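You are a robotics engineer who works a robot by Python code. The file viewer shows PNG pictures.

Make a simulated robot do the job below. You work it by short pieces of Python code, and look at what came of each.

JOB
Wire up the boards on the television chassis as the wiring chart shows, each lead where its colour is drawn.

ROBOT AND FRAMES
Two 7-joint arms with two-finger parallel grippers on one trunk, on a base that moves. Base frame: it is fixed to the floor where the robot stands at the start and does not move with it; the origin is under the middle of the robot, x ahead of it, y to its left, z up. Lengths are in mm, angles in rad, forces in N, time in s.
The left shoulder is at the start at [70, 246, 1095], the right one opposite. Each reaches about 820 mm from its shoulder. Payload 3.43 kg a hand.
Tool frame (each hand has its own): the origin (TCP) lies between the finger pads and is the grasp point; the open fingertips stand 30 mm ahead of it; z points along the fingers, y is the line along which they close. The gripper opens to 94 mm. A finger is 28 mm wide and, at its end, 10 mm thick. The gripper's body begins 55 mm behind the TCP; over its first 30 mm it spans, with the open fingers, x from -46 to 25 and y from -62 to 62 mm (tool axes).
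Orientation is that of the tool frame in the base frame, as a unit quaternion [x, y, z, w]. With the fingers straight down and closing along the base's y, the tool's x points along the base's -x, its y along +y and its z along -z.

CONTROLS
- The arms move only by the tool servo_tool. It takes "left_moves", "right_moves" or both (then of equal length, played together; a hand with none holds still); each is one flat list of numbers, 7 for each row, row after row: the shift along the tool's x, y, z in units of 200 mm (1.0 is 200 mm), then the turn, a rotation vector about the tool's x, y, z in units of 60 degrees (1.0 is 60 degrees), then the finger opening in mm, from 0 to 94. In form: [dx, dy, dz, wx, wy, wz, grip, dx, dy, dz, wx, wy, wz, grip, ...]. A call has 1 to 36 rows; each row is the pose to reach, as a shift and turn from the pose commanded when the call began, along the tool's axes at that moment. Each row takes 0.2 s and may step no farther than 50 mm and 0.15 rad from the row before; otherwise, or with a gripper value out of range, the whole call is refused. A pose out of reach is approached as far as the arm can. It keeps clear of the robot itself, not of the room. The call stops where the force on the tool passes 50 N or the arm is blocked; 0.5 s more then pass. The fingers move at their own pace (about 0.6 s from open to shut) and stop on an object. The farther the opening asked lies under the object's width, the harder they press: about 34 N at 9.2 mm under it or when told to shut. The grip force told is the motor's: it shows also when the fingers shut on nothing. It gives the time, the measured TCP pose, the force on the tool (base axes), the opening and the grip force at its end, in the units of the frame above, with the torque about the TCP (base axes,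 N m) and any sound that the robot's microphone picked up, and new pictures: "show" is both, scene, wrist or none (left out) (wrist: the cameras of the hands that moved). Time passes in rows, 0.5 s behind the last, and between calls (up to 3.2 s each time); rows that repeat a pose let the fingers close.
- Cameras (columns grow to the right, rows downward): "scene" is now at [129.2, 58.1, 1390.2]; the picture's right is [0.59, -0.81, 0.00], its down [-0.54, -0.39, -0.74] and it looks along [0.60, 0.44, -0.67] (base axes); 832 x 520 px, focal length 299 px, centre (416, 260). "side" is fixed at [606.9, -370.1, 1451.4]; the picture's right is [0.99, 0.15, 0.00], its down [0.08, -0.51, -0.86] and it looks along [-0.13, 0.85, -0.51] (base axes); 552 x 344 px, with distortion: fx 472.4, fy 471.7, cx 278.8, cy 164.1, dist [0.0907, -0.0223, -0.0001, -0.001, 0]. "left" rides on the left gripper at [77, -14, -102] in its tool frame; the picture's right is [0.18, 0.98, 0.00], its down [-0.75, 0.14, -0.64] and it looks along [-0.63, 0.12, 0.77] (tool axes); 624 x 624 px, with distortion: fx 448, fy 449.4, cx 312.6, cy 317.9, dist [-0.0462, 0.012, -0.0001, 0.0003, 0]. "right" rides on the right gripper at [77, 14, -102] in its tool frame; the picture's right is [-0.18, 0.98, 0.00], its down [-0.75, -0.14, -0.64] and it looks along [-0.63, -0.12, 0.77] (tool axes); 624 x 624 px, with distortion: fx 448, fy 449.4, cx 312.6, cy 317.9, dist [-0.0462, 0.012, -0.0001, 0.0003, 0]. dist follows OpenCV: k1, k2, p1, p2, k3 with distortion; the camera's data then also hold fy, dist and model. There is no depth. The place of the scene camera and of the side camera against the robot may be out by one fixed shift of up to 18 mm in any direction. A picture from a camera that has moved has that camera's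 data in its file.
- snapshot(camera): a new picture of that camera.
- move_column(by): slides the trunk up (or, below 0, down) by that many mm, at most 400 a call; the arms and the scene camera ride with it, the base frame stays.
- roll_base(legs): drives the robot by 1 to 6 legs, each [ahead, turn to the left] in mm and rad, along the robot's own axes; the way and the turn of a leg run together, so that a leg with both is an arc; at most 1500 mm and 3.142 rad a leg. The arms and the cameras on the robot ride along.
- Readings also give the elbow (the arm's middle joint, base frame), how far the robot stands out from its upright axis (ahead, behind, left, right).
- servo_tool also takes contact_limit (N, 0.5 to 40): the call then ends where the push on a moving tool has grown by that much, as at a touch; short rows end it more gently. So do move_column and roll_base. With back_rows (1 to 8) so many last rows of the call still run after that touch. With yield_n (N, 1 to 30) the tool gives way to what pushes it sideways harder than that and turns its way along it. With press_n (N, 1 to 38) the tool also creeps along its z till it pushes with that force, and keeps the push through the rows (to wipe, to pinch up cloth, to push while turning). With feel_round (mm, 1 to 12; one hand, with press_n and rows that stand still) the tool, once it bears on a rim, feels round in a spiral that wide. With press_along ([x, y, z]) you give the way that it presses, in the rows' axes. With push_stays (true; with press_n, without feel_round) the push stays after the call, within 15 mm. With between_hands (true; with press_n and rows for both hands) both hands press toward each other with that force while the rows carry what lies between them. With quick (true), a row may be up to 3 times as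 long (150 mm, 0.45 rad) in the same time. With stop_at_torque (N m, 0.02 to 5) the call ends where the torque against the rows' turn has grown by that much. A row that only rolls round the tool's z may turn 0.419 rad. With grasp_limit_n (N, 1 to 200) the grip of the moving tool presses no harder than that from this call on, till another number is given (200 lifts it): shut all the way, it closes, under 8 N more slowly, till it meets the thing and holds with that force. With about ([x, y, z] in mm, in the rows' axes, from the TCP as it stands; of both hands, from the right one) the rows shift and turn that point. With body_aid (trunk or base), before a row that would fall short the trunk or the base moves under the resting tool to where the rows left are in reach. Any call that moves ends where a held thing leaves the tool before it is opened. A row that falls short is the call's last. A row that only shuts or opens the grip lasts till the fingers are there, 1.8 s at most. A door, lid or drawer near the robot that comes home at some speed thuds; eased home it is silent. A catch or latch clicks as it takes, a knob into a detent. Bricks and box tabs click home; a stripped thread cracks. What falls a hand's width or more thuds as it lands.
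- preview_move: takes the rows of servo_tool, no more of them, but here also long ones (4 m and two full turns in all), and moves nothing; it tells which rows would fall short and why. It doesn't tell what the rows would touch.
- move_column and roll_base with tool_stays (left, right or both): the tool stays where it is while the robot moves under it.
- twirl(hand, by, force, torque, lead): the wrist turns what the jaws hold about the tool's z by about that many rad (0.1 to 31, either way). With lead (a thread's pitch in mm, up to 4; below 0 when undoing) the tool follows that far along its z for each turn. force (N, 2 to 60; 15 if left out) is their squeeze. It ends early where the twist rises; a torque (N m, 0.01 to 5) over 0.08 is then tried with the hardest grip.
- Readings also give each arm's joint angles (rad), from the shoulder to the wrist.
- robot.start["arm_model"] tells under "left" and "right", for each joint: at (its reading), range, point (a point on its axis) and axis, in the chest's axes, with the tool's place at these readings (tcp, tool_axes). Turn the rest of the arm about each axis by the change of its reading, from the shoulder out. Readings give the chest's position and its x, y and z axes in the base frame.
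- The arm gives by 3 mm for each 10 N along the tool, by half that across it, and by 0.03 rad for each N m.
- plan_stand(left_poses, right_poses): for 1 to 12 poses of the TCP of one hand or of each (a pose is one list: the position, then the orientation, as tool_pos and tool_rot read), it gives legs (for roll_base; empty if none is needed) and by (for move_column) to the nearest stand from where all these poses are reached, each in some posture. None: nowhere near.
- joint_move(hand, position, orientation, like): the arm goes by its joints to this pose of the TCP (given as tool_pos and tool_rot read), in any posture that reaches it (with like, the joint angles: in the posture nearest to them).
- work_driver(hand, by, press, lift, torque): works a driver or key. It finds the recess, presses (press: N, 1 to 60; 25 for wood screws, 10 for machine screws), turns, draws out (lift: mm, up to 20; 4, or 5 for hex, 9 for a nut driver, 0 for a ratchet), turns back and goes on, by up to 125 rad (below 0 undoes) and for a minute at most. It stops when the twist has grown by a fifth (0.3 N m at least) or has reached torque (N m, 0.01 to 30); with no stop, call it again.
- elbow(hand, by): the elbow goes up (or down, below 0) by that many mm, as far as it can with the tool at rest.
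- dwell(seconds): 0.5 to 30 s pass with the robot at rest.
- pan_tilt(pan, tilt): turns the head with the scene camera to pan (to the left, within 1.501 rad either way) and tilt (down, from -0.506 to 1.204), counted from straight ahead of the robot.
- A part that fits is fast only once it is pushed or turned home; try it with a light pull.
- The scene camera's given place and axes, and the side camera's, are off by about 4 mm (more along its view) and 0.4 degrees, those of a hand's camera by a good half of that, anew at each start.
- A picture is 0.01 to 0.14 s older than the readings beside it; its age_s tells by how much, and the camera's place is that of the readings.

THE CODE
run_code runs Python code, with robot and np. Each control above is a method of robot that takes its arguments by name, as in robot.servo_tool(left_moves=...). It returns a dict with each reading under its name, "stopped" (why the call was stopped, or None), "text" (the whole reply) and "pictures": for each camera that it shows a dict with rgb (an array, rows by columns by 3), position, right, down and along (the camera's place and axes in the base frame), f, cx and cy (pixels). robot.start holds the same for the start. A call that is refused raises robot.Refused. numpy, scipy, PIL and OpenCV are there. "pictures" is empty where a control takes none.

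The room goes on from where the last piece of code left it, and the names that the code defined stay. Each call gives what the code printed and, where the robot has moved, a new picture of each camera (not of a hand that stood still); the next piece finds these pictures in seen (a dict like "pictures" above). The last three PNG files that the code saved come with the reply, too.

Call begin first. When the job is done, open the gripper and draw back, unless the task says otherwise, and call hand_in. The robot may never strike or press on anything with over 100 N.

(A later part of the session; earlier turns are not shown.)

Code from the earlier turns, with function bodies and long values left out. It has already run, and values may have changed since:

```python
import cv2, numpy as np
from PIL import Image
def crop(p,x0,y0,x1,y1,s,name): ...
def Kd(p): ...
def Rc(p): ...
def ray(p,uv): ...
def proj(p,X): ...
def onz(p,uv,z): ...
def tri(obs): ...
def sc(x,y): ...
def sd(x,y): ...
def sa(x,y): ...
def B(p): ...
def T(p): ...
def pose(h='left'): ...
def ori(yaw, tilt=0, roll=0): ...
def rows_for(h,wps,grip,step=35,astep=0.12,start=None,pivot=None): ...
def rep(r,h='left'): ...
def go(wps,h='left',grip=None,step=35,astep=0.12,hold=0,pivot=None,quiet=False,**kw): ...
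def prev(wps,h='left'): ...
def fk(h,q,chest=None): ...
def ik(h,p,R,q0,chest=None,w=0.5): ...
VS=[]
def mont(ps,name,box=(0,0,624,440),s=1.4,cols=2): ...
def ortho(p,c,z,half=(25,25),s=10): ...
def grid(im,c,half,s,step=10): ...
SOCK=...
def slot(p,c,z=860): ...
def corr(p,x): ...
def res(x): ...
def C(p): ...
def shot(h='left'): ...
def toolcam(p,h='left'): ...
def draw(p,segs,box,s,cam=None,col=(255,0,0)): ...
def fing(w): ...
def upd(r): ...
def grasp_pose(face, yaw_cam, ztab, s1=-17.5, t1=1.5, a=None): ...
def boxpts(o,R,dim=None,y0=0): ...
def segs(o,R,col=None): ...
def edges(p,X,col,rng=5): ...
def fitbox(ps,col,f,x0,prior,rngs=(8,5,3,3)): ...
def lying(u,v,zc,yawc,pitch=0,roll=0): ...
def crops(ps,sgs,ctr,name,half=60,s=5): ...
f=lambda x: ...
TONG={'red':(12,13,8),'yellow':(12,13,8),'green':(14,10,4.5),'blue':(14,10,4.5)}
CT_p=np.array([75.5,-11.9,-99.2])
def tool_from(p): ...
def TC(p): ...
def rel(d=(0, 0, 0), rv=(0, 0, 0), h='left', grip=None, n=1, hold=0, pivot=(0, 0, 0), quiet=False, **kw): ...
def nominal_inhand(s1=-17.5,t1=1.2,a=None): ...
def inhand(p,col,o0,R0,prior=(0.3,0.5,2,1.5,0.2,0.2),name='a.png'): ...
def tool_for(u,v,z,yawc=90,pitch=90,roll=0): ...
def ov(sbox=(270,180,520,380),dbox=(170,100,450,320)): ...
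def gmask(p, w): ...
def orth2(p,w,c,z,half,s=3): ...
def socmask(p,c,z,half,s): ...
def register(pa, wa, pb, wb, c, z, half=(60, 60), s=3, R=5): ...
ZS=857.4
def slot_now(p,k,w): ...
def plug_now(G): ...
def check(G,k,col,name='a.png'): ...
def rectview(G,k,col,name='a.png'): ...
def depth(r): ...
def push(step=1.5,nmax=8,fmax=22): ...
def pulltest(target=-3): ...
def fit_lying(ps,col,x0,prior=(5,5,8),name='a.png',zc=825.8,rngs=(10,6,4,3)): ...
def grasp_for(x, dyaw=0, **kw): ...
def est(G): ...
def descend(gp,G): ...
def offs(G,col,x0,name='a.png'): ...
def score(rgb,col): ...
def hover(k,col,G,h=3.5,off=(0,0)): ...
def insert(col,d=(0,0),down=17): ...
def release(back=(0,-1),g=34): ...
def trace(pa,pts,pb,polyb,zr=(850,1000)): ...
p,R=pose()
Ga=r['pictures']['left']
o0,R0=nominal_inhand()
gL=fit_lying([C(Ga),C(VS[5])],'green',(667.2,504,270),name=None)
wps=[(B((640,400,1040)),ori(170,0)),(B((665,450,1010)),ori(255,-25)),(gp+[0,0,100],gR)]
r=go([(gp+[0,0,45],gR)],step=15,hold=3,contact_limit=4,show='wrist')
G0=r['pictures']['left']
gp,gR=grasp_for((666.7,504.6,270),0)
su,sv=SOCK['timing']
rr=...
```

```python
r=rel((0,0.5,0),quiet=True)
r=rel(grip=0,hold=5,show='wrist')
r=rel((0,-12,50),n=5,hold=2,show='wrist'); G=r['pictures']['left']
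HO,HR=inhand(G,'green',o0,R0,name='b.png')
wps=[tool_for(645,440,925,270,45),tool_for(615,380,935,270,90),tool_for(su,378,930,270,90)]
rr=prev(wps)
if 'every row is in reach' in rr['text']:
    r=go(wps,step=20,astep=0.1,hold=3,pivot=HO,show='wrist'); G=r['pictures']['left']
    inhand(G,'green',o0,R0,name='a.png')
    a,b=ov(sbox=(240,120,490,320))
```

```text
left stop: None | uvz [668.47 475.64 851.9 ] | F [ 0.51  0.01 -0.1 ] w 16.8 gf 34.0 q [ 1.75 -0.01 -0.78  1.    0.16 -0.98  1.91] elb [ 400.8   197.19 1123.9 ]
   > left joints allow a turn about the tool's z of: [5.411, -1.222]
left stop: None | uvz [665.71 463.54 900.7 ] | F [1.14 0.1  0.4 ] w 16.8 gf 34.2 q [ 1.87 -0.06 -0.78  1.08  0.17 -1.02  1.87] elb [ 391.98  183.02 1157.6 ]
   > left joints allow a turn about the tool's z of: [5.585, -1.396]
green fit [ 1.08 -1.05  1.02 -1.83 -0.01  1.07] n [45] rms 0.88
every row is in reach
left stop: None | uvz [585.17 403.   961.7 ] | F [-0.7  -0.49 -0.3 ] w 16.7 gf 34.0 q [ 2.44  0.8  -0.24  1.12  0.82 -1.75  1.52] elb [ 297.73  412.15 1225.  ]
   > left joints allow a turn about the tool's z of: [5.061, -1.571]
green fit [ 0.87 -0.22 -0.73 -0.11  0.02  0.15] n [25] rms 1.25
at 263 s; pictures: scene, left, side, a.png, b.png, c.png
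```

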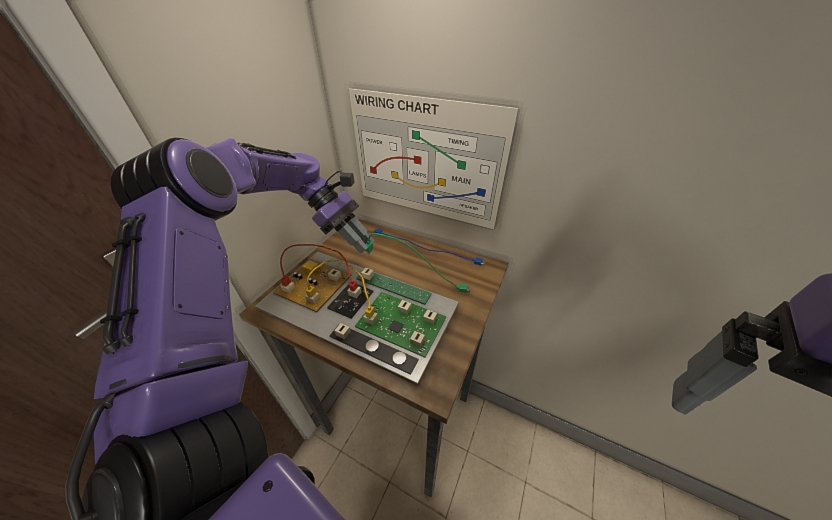

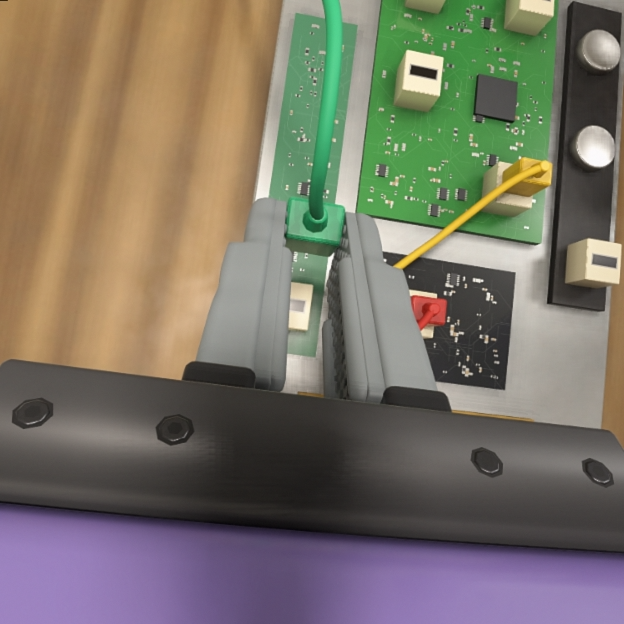

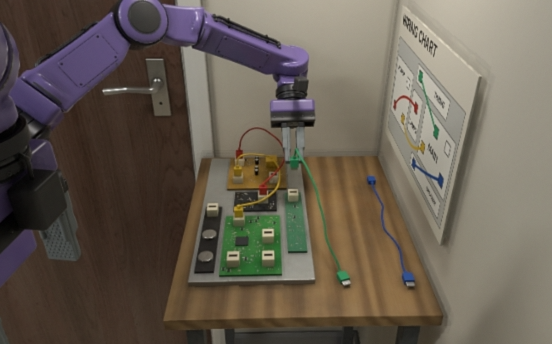

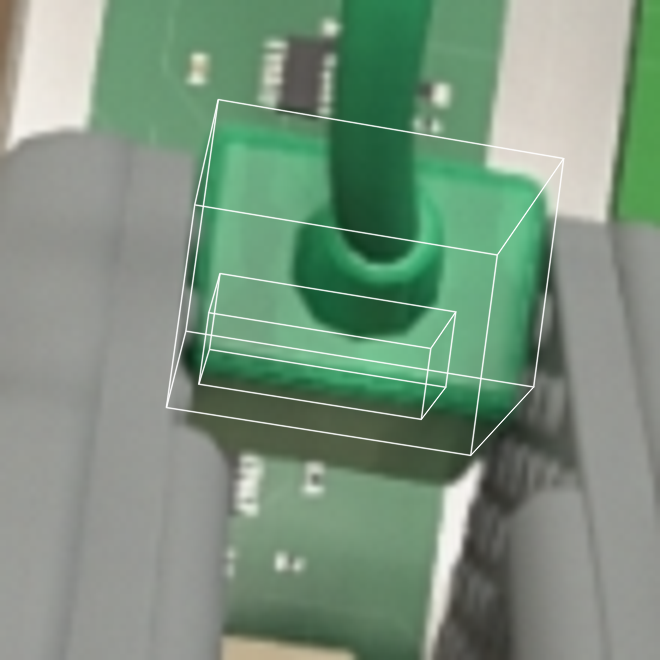

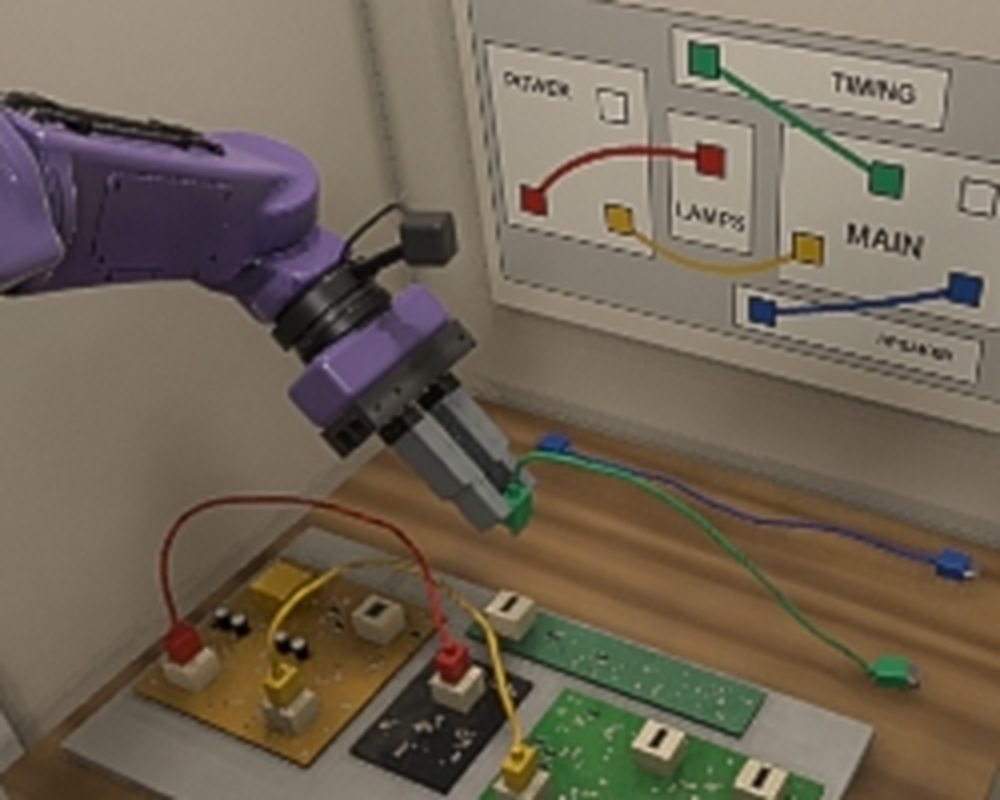

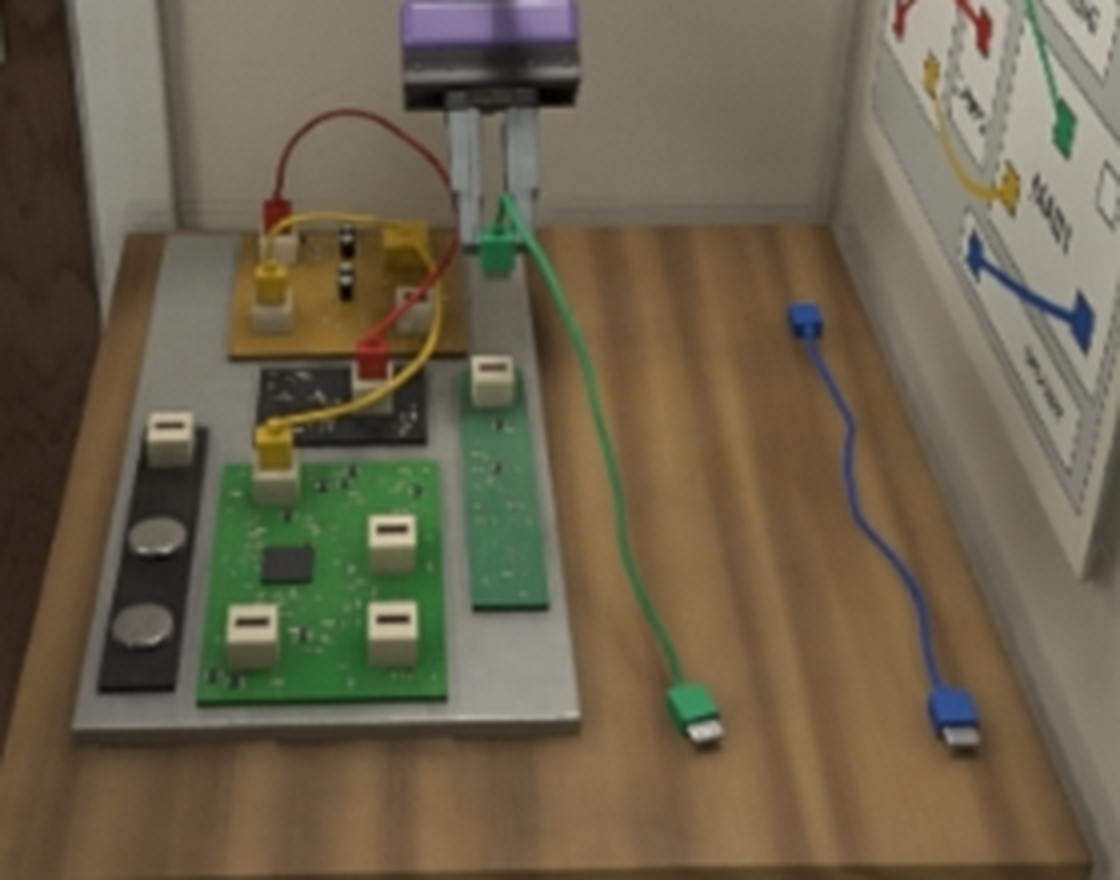

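```python
HO,HR=o0+R0@[0.15,0,0.8],R0.copy()
def rectview(G,k,col,name='a.png'):
    p=C(G); o,Rp=plug_now(G); tip=o-Rp[:,1]*TONG[col][1]; s=25; half=(14,14)
    im=ortho(p,tip[:2],ZS,half,s); im=np.clip(im*(230/np.percentile(im,98)),0,255).astype(np.uint8); im2=im.copy()
    hw=(7.05,5.15) if col in('red','yellow') else (8.2,3.4)
    for a,b in (hw,(hw[0]-.8,hw[1]-.8),(11,11)):
        cv2.rectangle(im2,(int((14-a)*s),int((14-b)*s)),(int((14+a)*s),int((14+b)*s)),(0,255,255),1)
    Image.fromarray(np.hstack([im,im2])).save(name); print('tip',tip,'axis',Rp[:,1]*57.3,'x',Rp[:,0]*57.3)
    crops([TC(G)],segs(HO,HR),HO,'b.png',half=50,s=6)
G=hover('timing','green',G,h=10,off=(0,-2))
crop(shot('scene'),240,120,490,320,4,'c.png')
```

```text
move [ -0.73  14.79 -54.99] turn [1.93 1.15 0.1 ]
left stop: None | uvz [587.13 417.48 907.2 ] | F [ 0.95 -0.37  0.2 ] w 16.7 gf 34.3 q [ 2.27  0.82 -0.19  1.05  0.81 -1.7   1.44] elb [ 317.01  414.92 1197.1 ]
   > left joints allow a turn about the tool's z of: [4.887, -1.571]
tip [586.12 391.71 868.06] axis [ 0.04 -0.05 57.3 ] x [-57.3   -0.08   0.04]
at 266 s; pictures: scene, left, side, a.png, b.png, c.png
```

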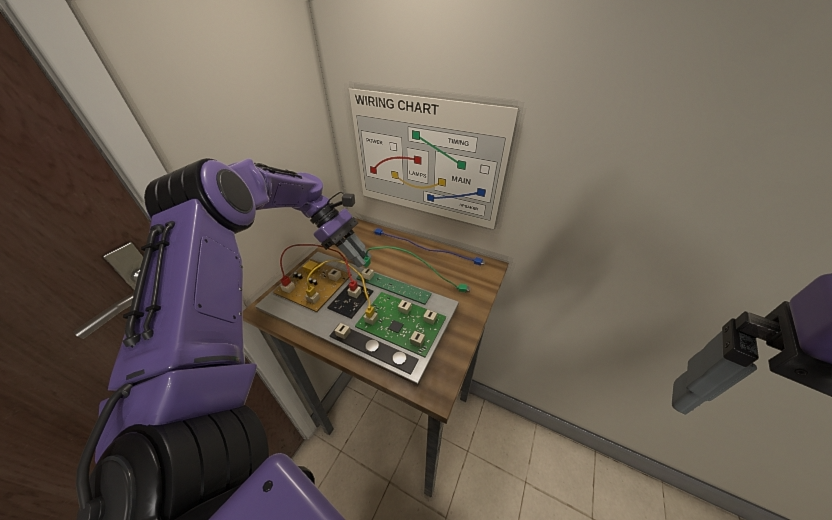

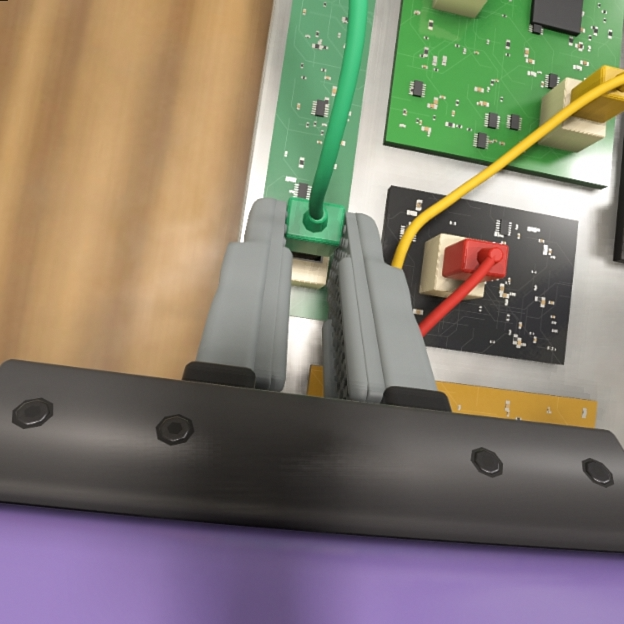

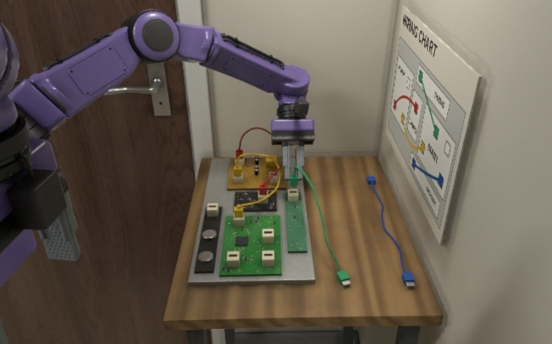

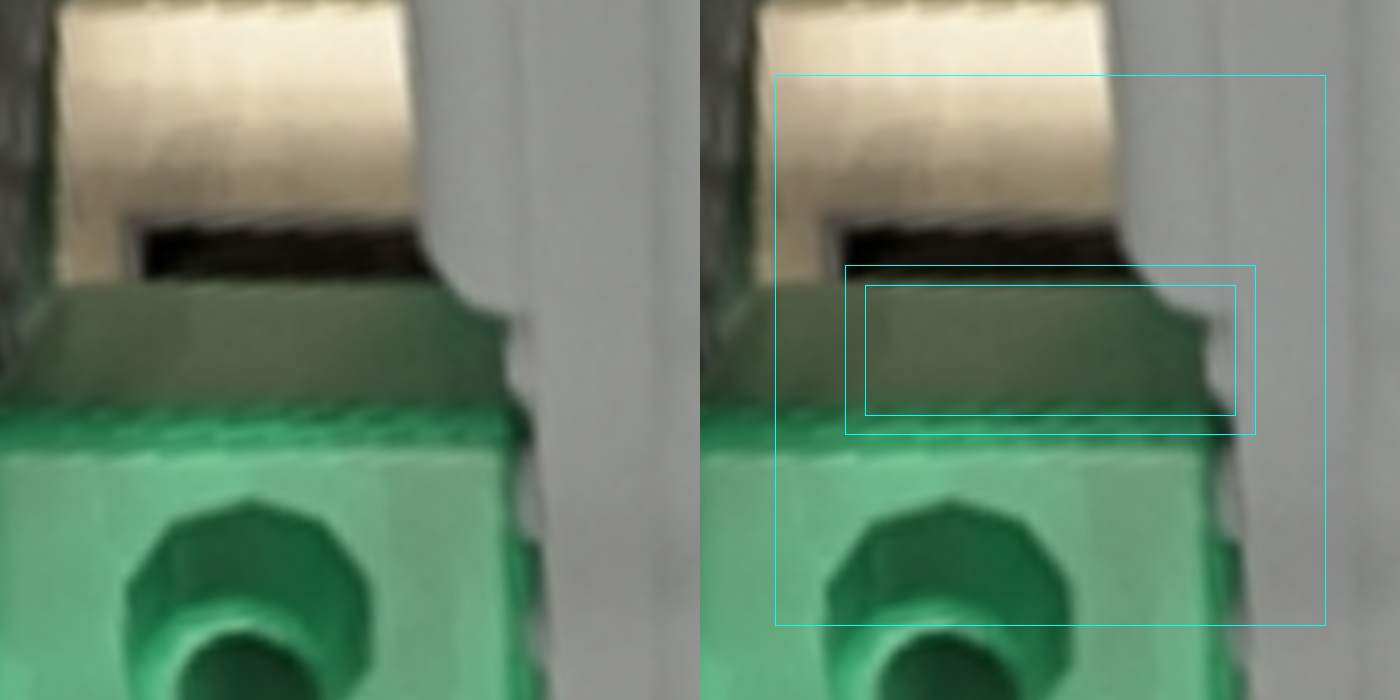

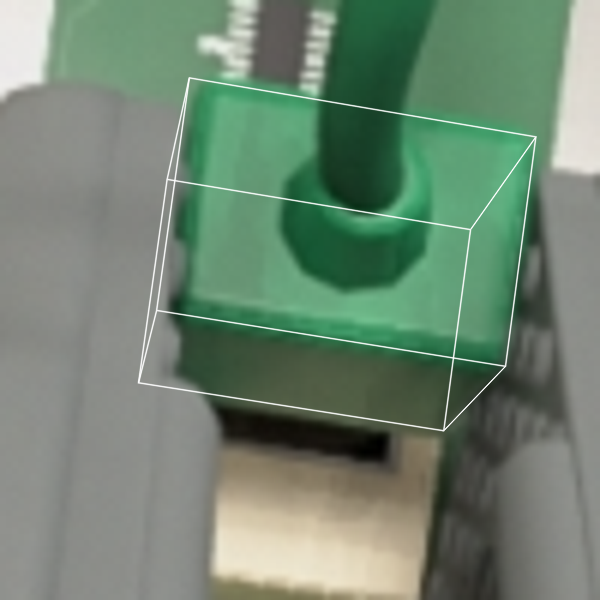

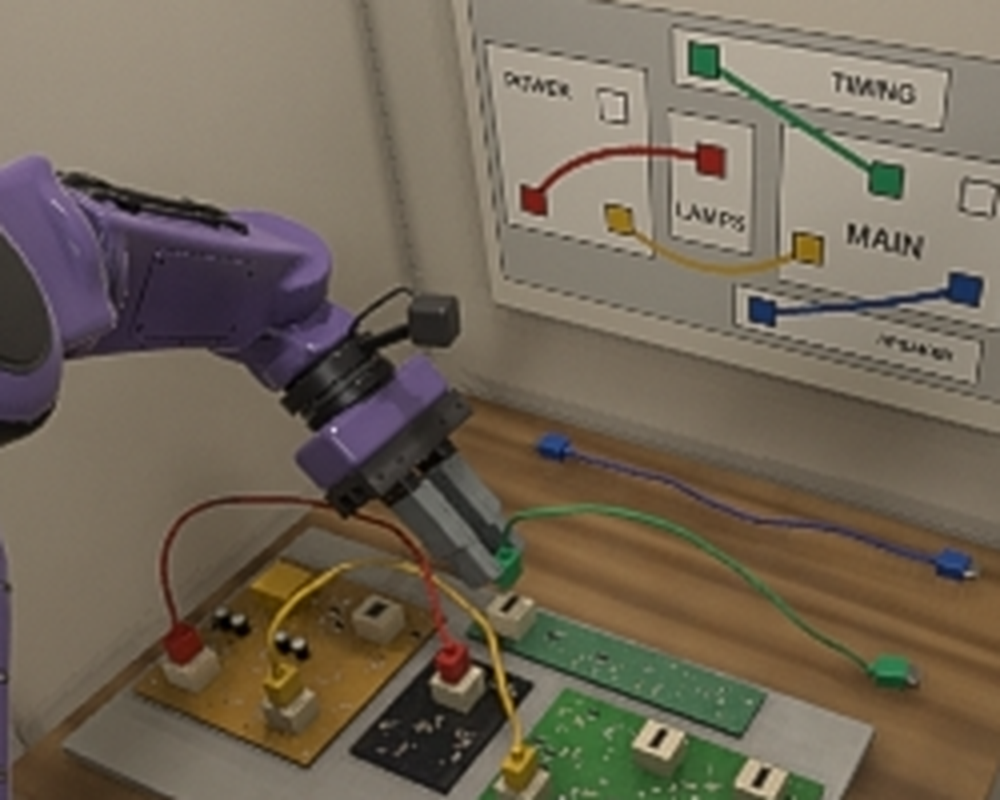

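```python
r=rel((-0.9,2.15,-7),n=3,hold=4,contact_limit=5,show='wrist'); G=r['pictures']['left']
rectview(G,'timing','green')
```

```text
left stop: None | uvz [585.29 419.13 901.1 ] | F [-0.51 -0.01  0.1 ] w 16.7 gf 33.7 q [ 2.25  0.83 -0.19  1.05  0.81 -1.69  1.43] elb [ 313.03  414.21 1190.5 ]
   > left joints allow a turn about the tool's z of: [4.887, -1.571]
tip [583.95 391.68 860.54] axis [-0.09 -0.02 57.3 ] x [-57.3   -0.06  -0.09]
at 268 s; pictures: scene, left, side, a.png, b.png
```

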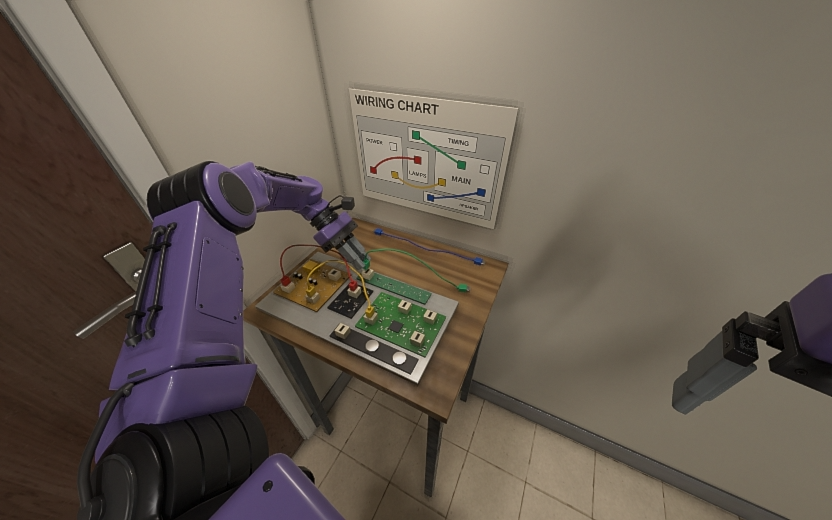

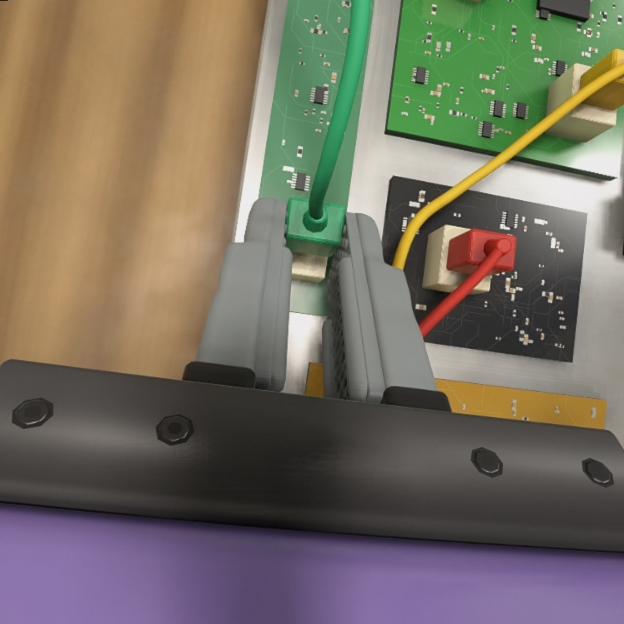

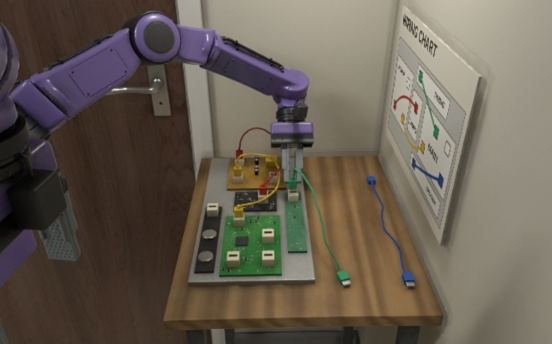

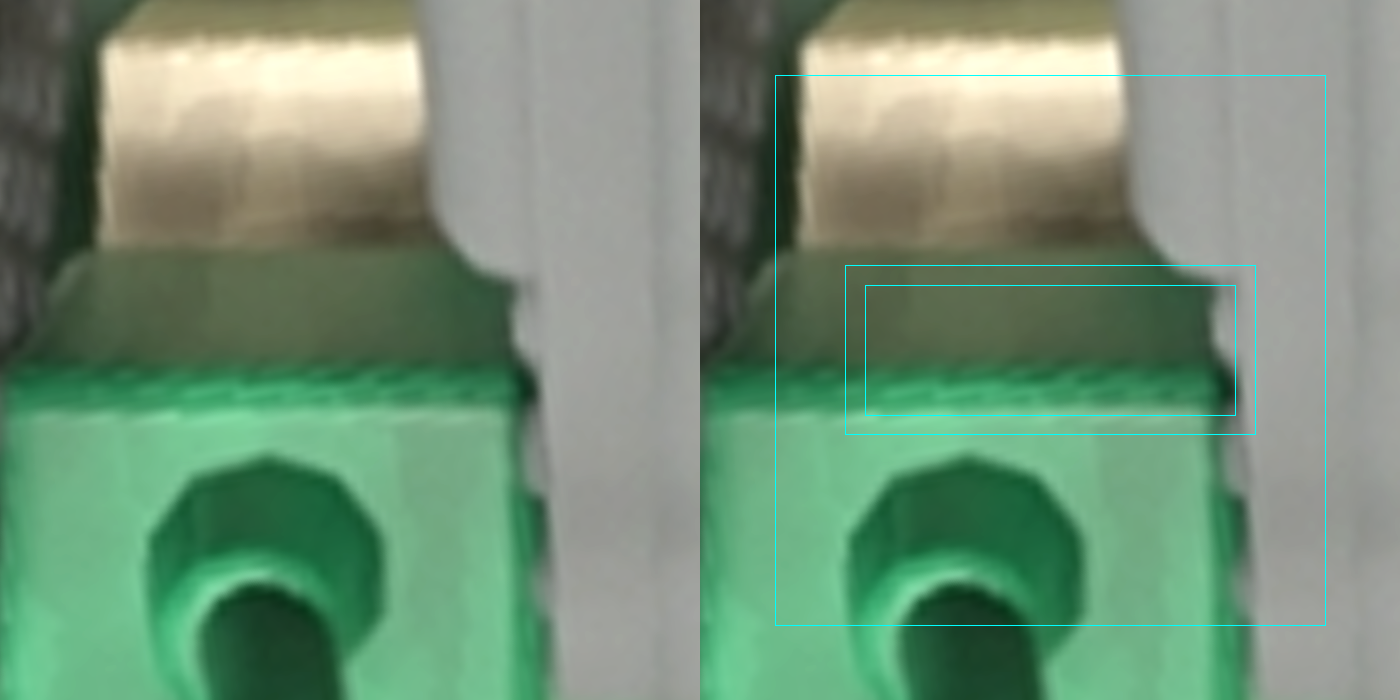

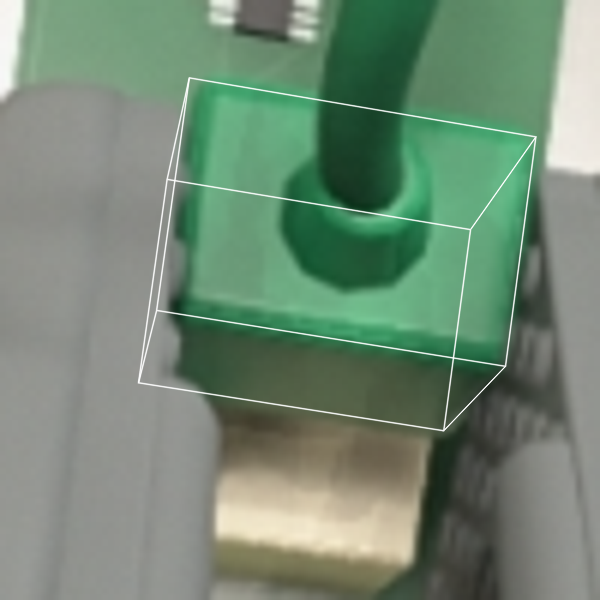

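```python
r=rel((0.7,0.65,-0.5),n=1,hold=4,show='wrist'); G=r['pictures']['left']
rectview(G,'timing','green')
```

```text
left stop: None | uvz [586.49 419.02 900.1 ] | F [-0.03  0.41  0.1 ] w 16.7 gf 34.1 q [ 2.25  0.83 -0.18  1.04  0.81 -1.7   1.43] elb [ 317.28  416.4  1191.5 ]
   > left joints allow a turn about the tool's z of: [4.887, -1.571]
tip [585.94 392.25 860.7 ] axis [-0.1  -0.08 57.3 ] x [-57.3    0.02  -0.1 ]
at 269 s; pictures: scene, side, a.png, b.png
```

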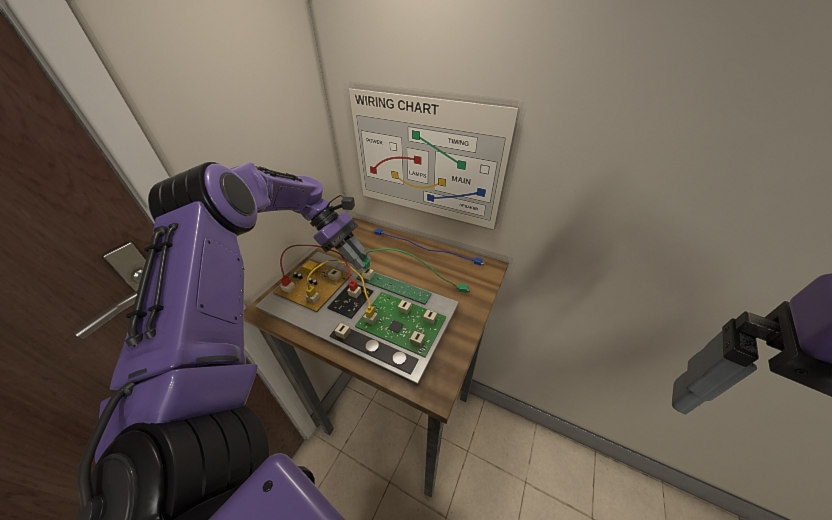

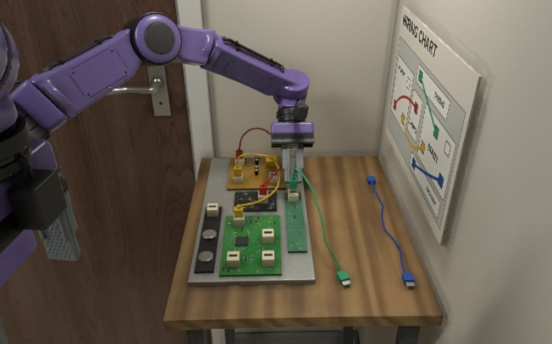

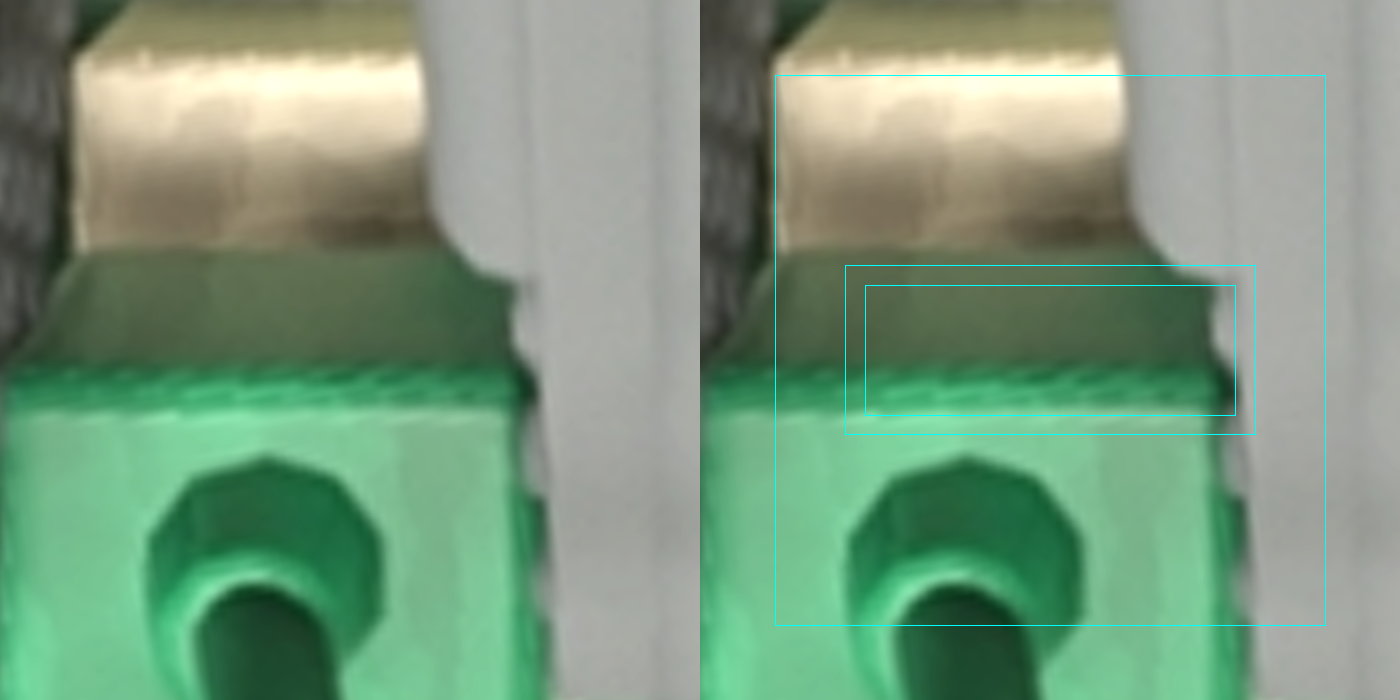

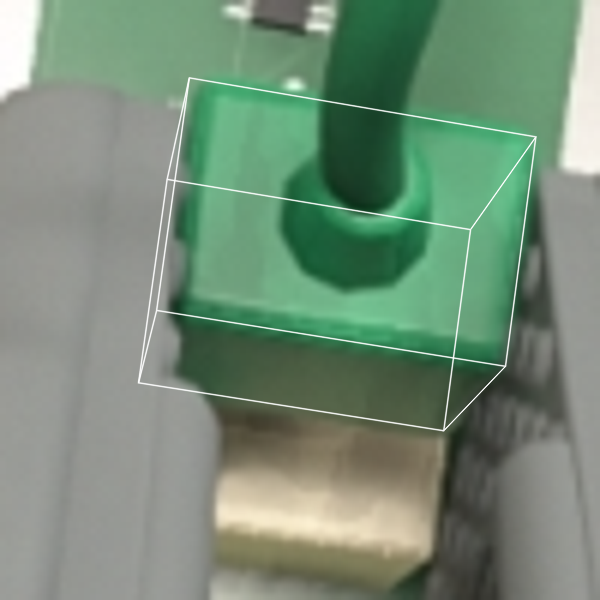

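```python
G,ok=insert('green',(-0.1,0),down=15); print(ok)
if ok: G=pulltest()
rectview(G,'timing','green')
```

```text
stopped in row 13 (left hand): the force on the tool changed by as much as was asked; the commanded pose now lies on the row's line, as far along as the tool got []
  face above socket: cam 4.7  reading 3.7 torque [-0.09 -0.05  0.03]
0 F [ 0.43 -1.6   4.7 ] []  face above socket: cam 4.7  reading 3.6 torque [-0.2  -0.02  0.02]
1 F [ 1.21 -1.74  7.7 ] []  face above socket: cam 2.4  reading 3.3 torque [-0.23 -0.04  0.03]
2 F [ 0.08 -1.84 11.  ] []  face above socket: cam 1.9  reading 2.8 torque [-0.25  0.    0.  ]
3 F [ 1.27 -0.84 11.9 ] []  face above socket: cam 2.5  reading 1.3 torque [-0.32 -0.03  0.02]
4 F [ 0.51 -1.11  8.4 ] ['heard: snap']  face above socket: cam -1.3  reading -1.0 torque [-0.24 -0.07  0.  ]
5 F [-0.93 -2.37 12.7 ] []  face above socket: cam -1.0  reading -1.2 torque [-0.33  0.02 -0.01]
6 F [ 0.4  -1.19 16.8 ] []  face above socket: cam -1.8  reading -1.3 torque [-0.43 -0.02  0.05]
True
pull F [ 0.1  -1.14  8.9 ] []  face above socket: cam -1.6  reading -1.3 torque [-0.28 -0.09  0.05]
pull F [-0.18 -1.59 -0.3 ] []  face above socket: cam -1.3  reading -1.3 torque [-0.05 -0.04  0.04]
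pull F [-0.31 -2.89 -3.3 ] []  face above socket: cam -1.2  reading -1.2 torque [-0.   -0.08  0.01]
relax F [-1.67 -3.66  2.4 ]  face above socket: cam -1.5  reading -1.2 torque [-0.17 -0.01 -0.01]
tip [585.67 394.02 845.88] axis [-0.13  0.06 57.3 ] x [-57.3   -0.07  -0.13]
at 280 s; pictures: scene, left, side, a.png, b.png
```

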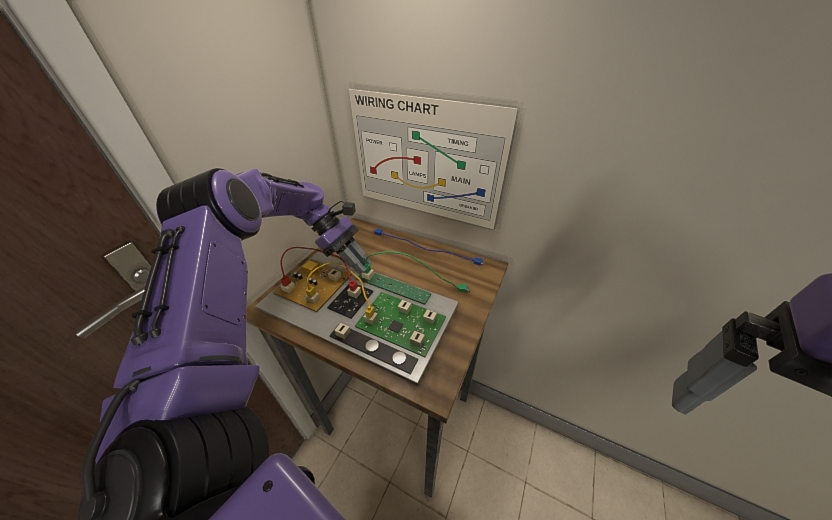

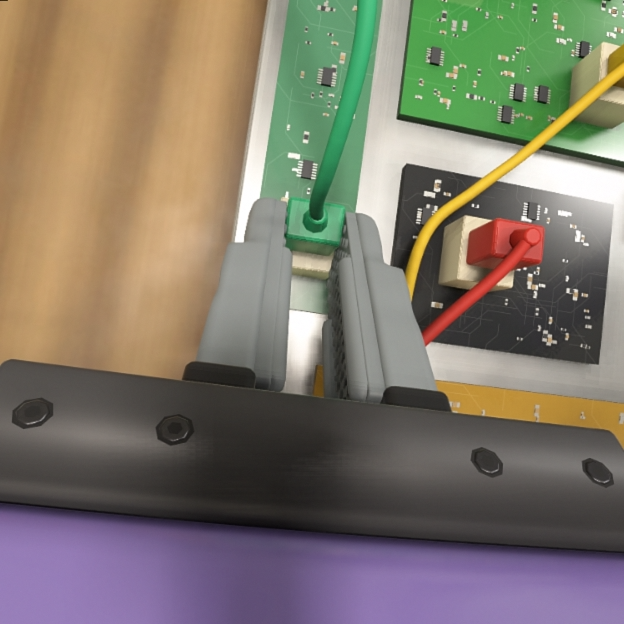

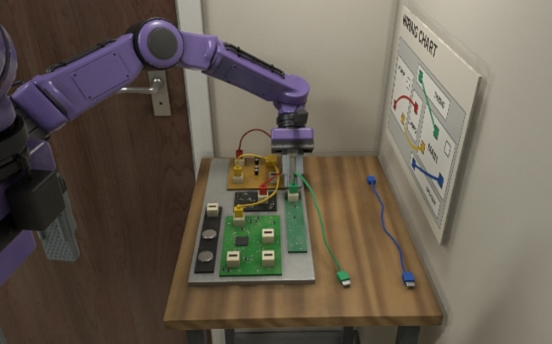

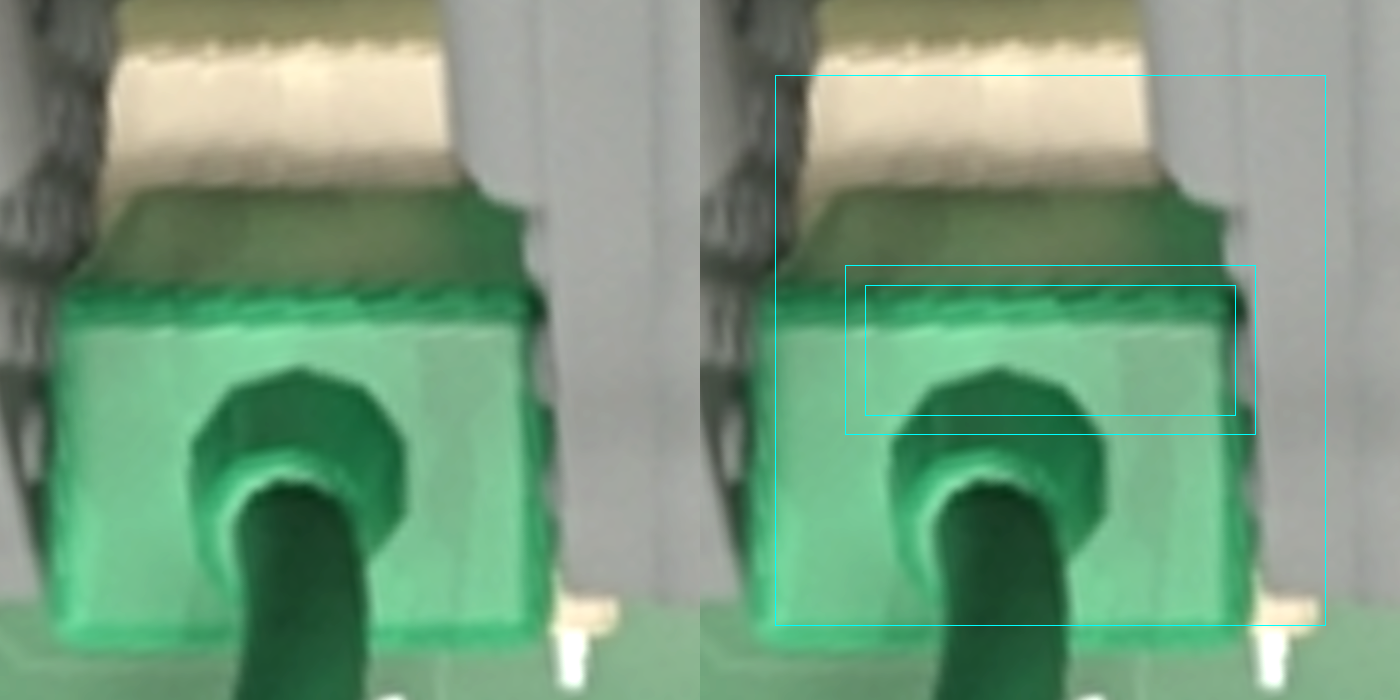

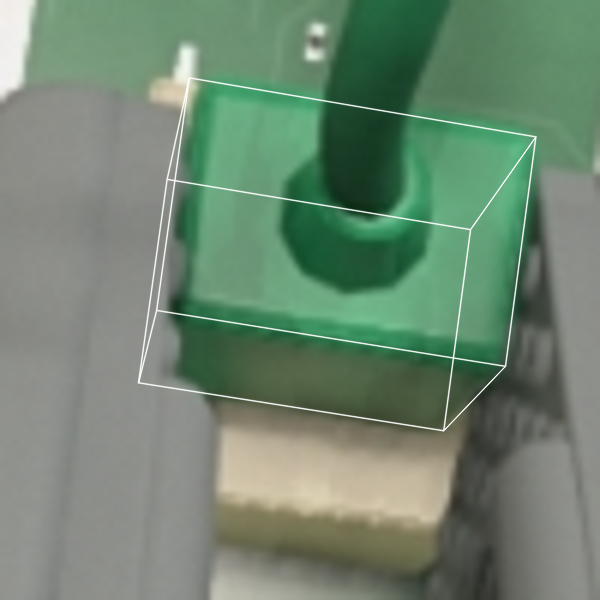

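```python
r=rel(grip=28,hold=4,quiet=True); p,R=pose()
r=go([(p+B((0,3,30)),R),(p+B((0,0,130)),R)],step=12,hold=1,contact_limit=5)
wps=[(B((600,380,1040)),ori(260,5)),(B((620,300,1040)),ori(175,0)),(B((660,200,1020)),ori(90,10))]
rr=prev(wps+[(B((680,110,950)),ori(90,35))])
if 'every row is in reach' in rr['text']:
    r=go(wps,grip=80,astep=0.13,quiet=True)
    r=go([(B((680,110,950)),ori(90,35))],hold=3,show='wrist'); Ga=r['pictures']['left']
    Image.fromarray(grid(ortho(C(Ga),(710,175),831.8,(100,70),6),(710,175),(100,70),6)).save('a.png')
    a,b=ov()
```

```text
left stop: None | uvz [ 586.6   419.61 1013.3 ] | F [ 0.06 -0.21 -0.1 ] w 27.9 gf 0.1 q [ 2.5   0.79 -0.23  1.03  0.84 -1.92  1.69] elb [ 287.42  411.85 1233.5 ]
   > left joints allow a turn about the tool's z of: [5.236, -1.396]
every row is in reach
left stop: None | uvz [680.31 109.72 950.6 ] | F [ 1.92 -0.04 -0.4 ] w 79.8 gf 0.1 q [ 1.91 -0.12  0.31  0.61 -0.15 -1.97 -0.4 ] elb [ 378.66  138.36 1163.5 ]
   > left joints allow a turn about the tool's z of: [2.793, -3.665]
at 296 s; pictures: scene, left, side, a.png, b.png, c.png
```

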